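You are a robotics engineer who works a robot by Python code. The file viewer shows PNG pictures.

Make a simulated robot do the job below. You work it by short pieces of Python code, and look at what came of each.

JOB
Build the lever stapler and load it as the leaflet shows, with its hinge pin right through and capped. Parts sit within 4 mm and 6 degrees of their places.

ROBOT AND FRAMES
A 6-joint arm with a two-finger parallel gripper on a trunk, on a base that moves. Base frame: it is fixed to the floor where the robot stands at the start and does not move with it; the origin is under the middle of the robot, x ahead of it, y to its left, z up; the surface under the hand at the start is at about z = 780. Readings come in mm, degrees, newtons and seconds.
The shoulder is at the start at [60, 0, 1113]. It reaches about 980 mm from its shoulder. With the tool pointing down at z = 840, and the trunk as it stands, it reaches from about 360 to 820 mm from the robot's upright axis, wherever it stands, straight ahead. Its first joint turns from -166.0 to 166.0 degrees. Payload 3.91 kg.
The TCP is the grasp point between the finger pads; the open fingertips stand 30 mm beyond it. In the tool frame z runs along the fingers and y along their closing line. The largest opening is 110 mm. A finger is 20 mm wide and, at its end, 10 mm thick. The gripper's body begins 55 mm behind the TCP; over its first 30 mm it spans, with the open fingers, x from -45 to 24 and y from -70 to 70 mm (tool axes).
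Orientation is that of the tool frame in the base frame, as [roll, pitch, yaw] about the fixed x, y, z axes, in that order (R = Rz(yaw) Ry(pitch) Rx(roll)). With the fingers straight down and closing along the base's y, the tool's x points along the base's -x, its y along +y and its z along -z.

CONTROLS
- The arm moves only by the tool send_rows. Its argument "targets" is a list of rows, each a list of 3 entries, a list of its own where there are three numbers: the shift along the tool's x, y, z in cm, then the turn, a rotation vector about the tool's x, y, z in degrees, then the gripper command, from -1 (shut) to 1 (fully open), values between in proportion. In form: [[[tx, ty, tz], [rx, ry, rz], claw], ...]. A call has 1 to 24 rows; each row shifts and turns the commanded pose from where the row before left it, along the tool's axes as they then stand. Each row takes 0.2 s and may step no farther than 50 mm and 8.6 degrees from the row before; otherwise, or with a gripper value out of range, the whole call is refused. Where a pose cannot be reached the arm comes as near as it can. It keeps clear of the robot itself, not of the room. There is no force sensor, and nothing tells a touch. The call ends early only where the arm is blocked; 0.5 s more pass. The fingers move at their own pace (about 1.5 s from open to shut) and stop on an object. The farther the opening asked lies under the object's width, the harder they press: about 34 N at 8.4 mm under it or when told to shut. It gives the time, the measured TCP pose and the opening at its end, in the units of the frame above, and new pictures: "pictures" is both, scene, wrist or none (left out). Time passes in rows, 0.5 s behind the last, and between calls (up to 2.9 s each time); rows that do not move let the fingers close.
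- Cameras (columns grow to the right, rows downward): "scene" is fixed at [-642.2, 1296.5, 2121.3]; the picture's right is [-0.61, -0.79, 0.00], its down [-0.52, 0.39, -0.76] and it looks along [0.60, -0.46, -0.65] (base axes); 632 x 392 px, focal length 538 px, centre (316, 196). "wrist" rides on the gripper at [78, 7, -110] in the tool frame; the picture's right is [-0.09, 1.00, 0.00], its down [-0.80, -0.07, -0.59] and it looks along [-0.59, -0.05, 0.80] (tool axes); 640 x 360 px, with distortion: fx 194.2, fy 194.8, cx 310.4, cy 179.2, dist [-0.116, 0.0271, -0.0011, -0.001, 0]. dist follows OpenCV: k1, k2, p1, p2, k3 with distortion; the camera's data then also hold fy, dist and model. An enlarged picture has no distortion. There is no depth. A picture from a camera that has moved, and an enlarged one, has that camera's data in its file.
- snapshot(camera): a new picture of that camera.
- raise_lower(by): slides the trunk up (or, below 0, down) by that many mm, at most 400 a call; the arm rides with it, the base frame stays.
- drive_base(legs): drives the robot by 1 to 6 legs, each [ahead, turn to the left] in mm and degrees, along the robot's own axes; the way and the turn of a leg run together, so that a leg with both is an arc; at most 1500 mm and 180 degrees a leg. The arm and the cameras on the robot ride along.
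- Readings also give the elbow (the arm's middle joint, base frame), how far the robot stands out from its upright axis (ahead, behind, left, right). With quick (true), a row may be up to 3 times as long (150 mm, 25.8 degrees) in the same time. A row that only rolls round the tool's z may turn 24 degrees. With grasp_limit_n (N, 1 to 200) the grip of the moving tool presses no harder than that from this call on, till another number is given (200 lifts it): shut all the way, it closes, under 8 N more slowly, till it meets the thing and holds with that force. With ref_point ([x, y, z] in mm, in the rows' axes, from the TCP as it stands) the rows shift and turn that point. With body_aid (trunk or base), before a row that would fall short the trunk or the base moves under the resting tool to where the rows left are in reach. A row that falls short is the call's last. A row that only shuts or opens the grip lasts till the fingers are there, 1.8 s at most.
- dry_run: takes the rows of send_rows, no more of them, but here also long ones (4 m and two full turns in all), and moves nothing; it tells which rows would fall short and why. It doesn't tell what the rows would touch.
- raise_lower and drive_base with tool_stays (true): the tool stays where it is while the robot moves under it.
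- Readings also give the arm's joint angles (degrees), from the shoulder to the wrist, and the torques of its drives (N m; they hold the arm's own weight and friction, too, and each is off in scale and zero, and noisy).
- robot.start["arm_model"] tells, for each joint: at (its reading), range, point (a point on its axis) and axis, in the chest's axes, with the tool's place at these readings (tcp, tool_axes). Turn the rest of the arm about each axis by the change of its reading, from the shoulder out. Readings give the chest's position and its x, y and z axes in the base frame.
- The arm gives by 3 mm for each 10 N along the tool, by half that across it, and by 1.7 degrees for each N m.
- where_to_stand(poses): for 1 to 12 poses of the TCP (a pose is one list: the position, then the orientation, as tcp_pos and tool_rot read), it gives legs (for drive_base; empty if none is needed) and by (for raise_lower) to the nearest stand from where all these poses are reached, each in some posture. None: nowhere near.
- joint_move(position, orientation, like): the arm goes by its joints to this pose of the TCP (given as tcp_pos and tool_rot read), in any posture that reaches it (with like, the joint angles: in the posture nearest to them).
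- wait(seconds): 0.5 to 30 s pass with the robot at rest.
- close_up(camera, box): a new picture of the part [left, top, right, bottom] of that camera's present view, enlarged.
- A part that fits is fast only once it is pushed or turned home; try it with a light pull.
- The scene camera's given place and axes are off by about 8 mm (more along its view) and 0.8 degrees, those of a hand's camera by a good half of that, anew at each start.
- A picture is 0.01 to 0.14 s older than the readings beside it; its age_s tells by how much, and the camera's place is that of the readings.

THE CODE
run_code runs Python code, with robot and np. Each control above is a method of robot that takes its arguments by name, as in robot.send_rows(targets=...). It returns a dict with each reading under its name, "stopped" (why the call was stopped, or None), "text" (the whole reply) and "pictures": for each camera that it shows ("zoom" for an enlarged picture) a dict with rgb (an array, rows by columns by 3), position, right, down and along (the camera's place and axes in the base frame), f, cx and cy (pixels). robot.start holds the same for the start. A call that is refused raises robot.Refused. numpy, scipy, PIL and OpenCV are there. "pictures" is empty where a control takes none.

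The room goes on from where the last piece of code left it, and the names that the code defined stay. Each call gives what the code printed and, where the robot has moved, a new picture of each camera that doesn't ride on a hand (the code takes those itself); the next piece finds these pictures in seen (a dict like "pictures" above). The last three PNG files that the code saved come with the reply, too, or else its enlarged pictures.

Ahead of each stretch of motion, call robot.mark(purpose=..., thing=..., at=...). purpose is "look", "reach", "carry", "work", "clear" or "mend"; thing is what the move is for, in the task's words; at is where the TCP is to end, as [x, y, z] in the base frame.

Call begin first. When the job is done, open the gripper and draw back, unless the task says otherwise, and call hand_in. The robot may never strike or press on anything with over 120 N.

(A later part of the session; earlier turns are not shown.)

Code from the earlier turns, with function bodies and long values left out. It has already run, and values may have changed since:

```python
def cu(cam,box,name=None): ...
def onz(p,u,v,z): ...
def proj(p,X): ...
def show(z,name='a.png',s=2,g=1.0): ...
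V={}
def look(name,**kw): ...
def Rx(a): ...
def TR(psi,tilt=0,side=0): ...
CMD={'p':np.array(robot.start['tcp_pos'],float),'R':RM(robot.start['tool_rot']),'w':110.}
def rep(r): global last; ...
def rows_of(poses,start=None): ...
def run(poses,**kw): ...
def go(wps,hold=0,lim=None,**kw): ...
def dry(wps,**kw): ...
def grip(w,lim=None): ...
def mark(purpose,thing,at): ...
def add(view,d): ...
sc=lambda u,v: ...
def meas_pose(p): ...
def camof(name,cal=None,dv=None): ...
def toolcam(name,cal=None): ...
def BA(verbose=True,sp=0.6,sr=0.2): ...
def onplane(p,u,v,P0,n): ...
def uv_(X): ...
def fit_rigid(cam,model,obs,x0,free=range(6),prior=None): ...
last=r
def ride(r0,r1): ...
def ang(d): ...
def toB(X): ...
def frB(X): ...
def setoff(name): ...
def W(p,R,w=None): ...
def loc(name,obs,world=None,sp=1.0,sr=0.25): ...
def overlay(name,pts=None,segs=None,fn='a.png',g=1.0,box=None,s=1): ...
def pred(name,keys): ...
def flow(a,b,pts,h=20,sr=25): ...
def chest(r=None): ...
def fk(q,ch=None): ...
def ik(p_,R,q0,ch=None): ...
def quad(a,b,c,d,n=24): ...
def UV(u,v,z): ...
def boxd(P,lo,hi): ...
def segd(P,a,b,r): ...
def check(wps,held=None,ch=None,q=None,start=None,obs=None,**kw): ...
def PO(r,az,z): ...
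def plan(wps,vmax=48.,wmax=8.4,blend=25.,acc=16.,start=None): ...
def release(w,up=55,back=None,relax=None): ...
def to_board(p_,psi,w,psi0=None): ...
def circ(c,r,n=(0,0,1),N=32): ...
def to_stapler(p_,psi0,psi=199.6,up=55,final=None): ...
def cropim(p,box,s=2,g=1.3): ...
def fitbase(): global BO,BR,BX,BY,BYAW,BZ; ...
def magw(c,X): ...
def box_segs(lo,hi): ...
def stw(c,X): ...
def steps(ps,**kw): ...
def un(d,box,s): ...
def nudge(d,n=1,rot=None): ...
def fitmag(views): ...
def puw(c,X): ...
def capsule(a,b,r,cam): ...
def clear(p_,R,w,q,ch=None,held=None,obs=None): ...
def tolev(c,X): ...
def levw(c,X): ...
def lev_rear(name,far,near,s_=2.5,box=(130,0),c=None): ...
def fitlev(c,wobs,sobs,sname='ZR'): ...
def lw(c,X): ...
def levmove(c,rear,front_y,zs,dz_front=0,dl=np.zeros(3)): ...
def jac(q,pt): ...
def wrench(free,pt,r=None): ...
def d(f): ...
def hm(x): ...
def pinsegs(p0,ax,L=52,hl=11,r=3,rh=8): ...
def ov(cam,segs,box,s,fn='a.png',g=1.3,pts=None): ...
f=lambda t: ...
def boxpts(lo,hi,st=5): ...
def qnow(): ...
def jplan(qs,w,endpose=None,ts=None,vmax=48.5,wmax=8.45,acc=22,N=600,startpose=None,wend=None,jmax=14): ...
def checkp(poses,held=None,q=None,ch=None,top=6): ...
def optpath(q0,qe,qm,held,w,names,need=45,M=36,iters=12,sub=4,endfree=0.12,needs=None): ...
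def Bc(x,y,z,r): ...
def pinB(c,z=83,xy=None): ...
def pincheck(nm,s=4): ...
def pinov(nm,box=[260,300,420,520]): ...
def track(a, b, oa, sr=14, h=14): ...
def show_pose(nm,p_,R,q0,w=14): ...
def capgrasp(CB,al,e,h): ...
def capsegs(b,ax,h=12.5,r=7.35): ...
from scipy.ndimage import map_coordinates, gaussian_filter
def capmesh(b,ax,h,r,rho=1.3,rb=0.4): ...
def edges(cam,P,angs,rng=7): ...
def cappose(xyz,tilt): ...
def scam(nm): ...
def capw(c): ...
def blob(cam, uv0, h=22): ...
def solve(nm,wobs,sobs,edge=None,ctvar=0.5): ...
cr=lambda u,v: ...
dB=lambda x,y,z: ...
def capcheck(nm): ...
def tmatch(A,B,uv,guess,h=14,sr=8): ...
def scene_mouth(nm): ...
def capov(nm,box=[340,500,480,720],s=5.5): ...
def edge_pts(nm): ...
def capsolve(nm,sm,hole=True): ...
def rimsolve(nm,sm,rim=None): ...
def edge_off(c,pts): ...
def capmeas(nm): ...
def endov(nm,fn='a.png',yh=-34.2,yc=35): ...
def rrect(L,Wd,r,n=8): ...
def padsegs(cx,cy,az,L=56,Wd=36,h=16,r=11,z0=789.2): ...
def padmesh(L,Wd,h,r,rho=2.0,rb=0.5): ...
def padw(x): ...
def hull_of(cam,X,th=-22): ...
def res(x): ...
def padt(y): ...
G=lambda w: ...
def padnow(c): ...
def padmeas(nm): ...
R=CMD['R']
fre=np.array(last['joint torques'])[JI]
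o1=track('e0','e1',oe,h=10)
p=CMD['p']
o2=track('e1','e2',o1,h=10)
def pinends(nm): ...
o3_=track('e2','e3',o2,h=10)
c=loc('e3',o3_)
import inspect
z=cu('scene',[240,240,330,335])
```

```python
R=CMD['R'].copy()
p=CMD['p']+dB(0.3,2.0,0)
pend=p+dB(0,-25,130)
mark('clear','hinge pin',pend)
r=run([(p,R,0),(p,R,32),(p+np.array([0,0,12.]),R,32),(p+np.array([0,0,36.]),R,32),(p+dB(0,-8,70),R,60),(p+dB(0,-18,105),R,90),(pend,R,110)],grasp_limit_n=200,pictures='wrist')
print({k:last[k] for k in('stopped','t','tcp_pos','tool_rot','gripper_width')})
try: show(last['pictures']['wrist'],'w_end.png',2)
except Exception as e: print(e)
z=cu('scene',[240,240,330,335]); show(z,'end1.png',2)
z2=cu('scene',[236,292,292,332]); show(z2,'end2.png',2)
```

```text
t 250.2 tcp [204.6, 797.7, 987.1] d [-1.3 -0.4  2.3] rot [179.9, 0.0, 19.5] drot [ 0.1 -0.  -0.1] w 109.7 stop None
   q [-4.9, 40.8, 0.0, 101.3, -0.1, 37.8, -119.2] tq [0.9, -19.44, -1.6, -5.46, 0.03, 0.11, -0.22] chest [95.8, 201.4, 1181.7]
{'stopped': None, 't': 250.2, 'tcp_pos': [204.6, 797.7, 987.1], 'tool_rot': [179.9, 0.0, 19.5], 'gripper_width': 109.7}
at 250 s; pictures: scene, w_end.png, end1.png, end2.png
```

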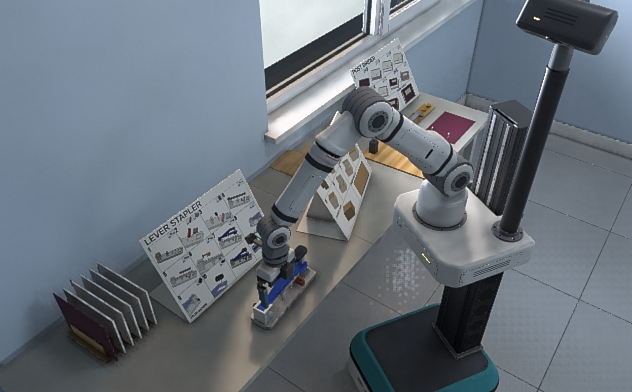

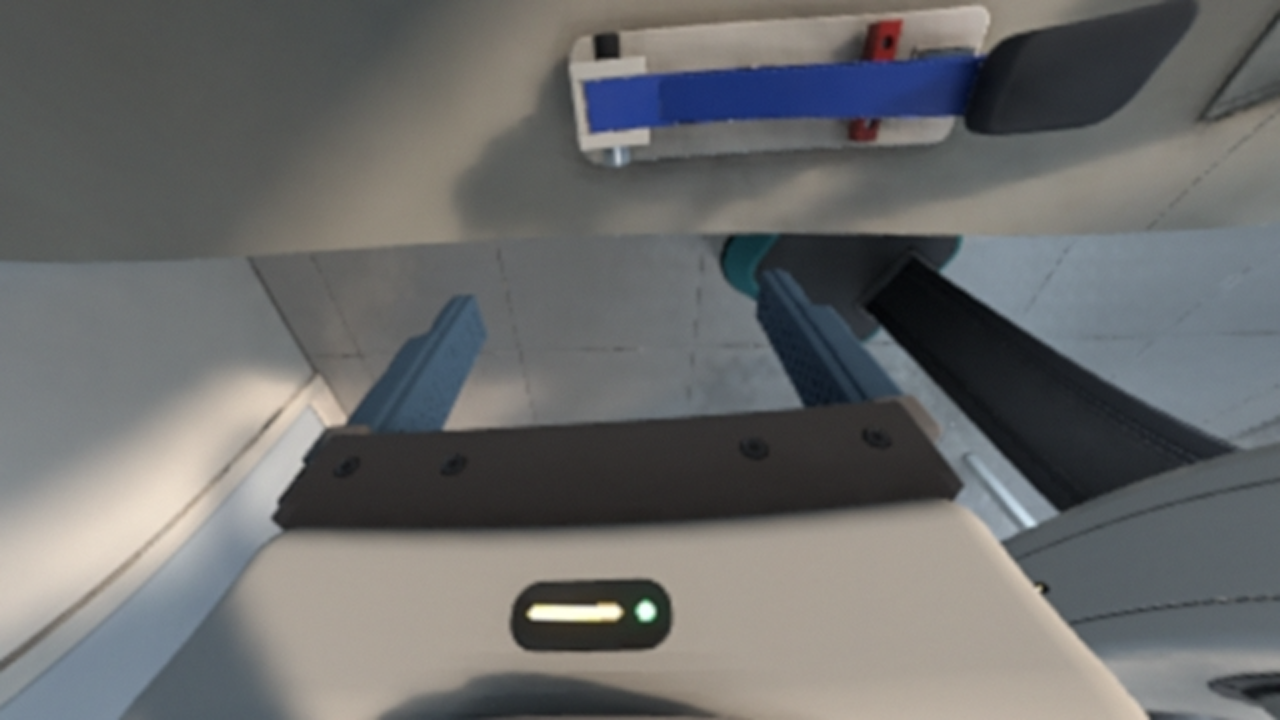

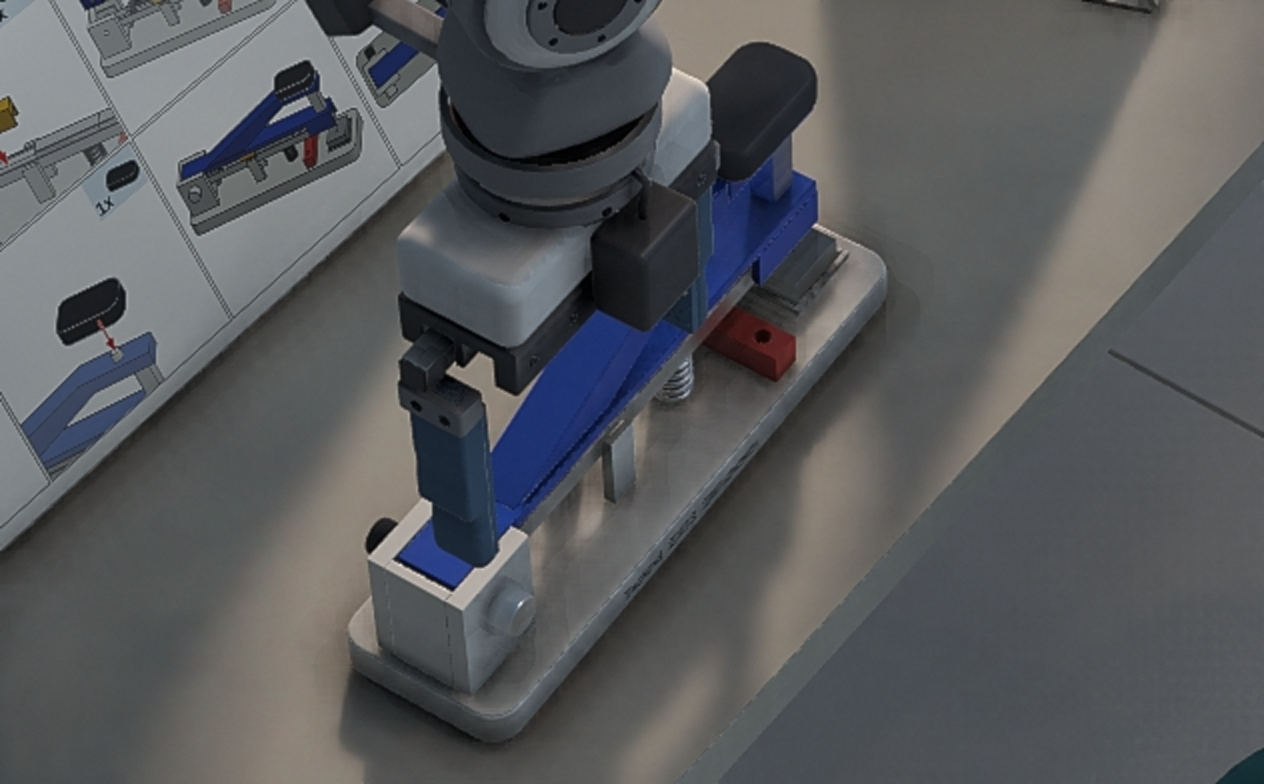

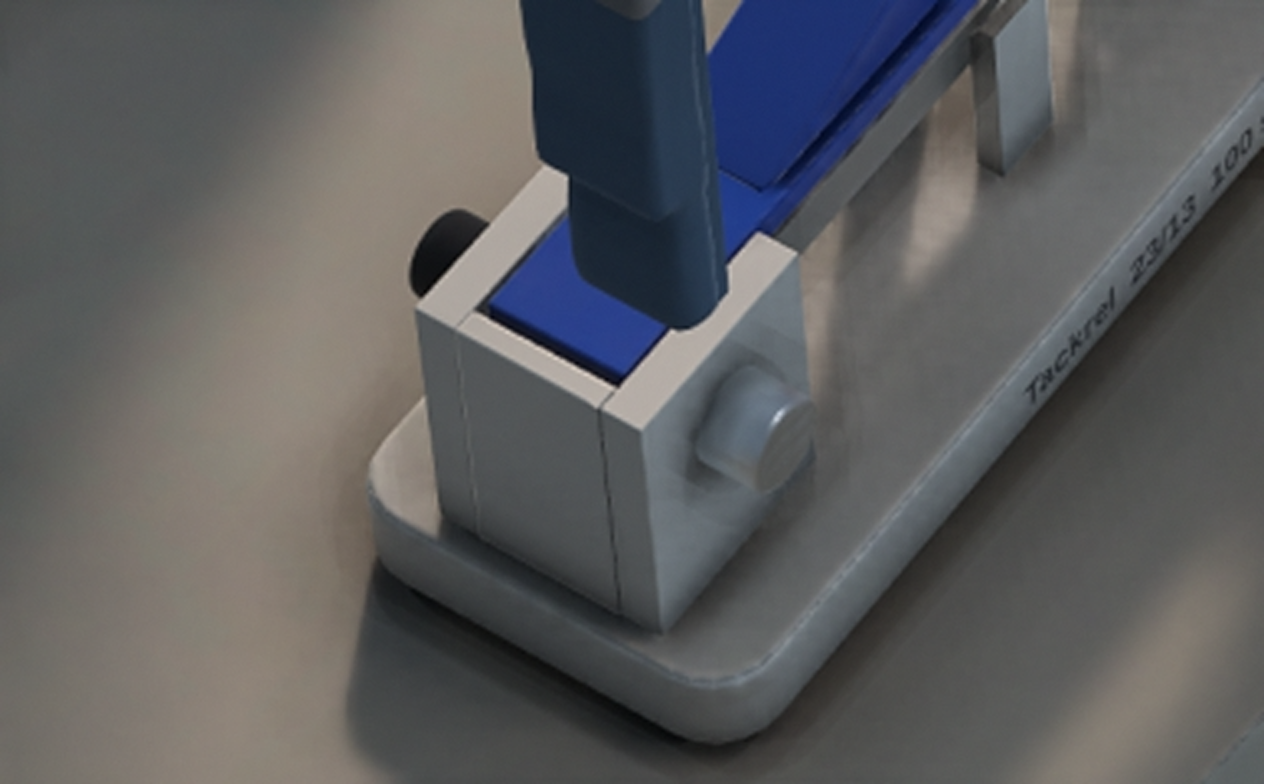

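```python
z=cu('wrist',[270,0,510,110]); show(z,'f1.png',2)
z=cu('scene',[135,165,275,325]); show(z,'f2.png',2)
z=cu('scene',[270,245,326,305]); show(z,'f3.png',2)
```

```text
at 250 s; pictures: f1.png, f2.png, f3.png
```

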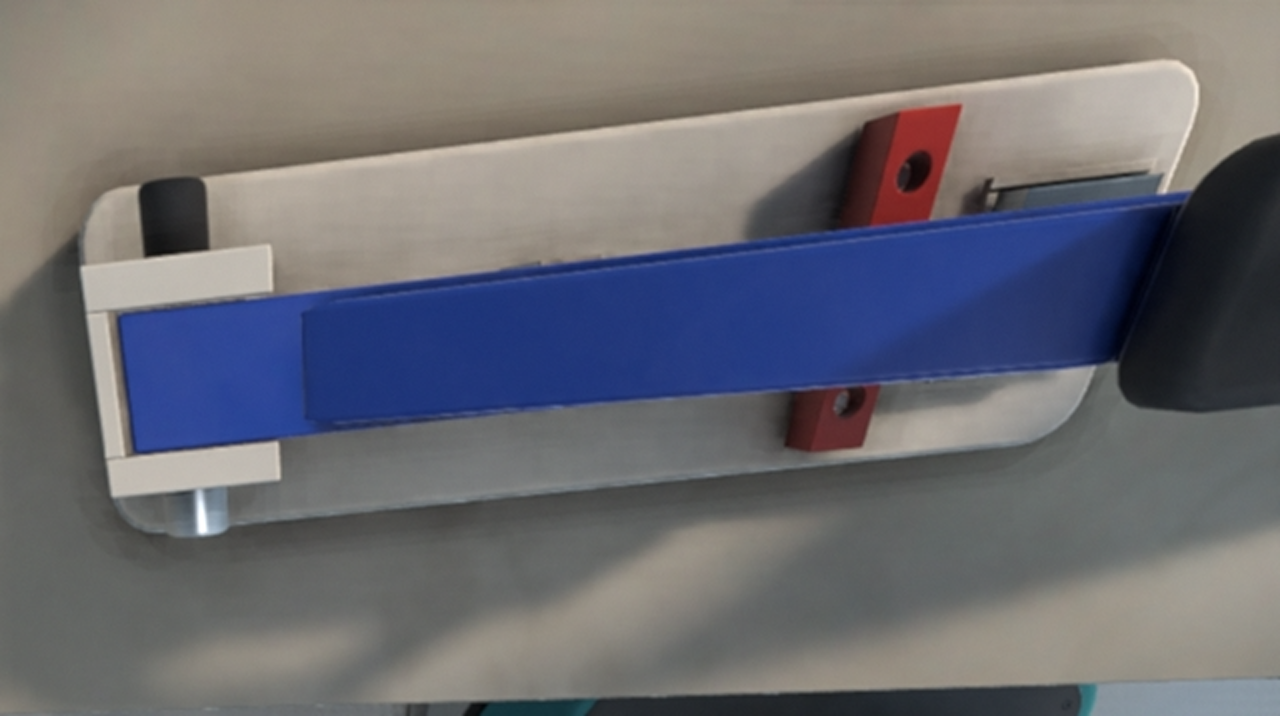

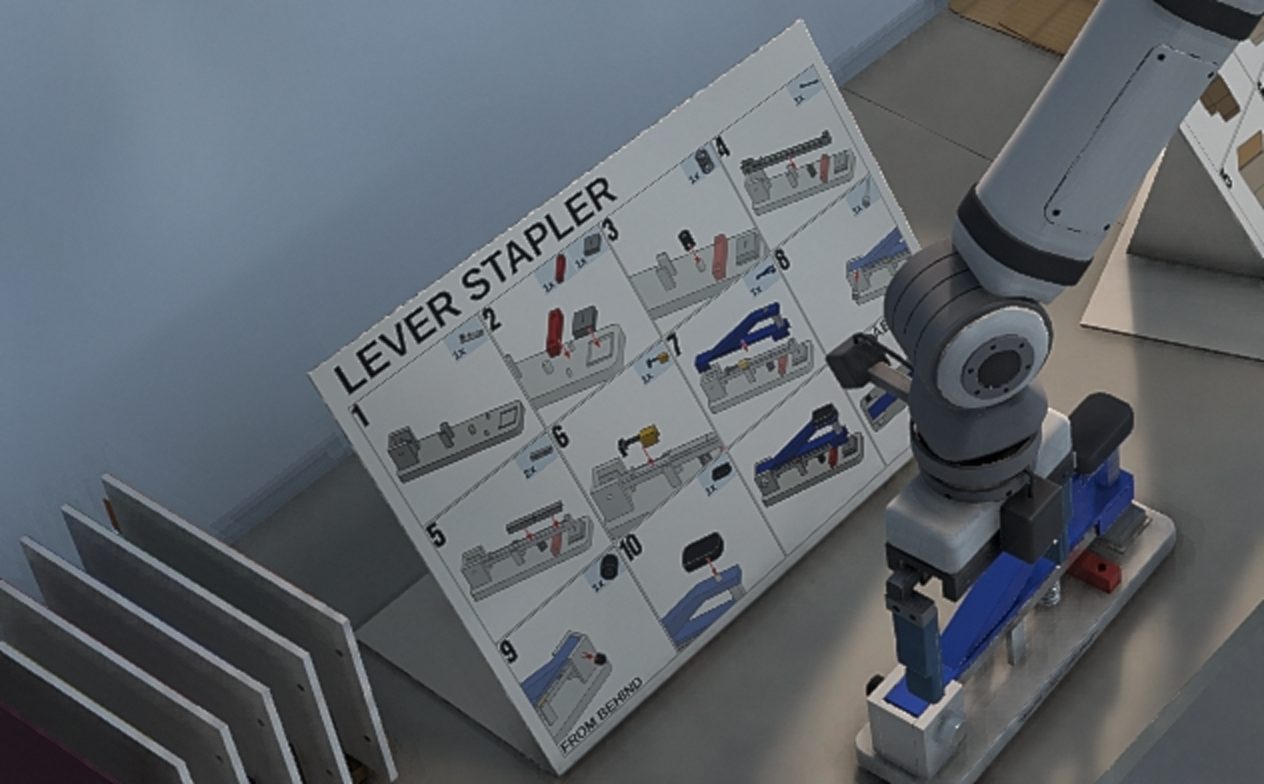

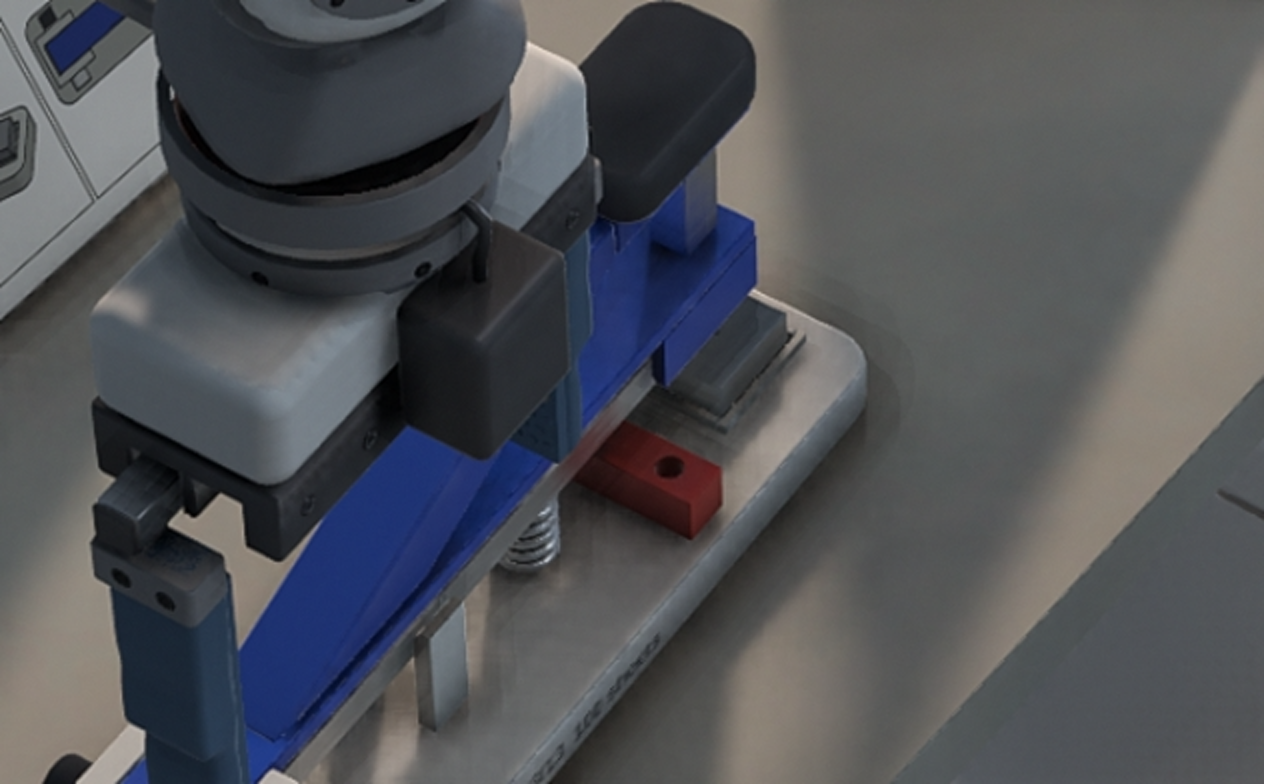

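Request:
hand_in()

```text
Handed in.
```

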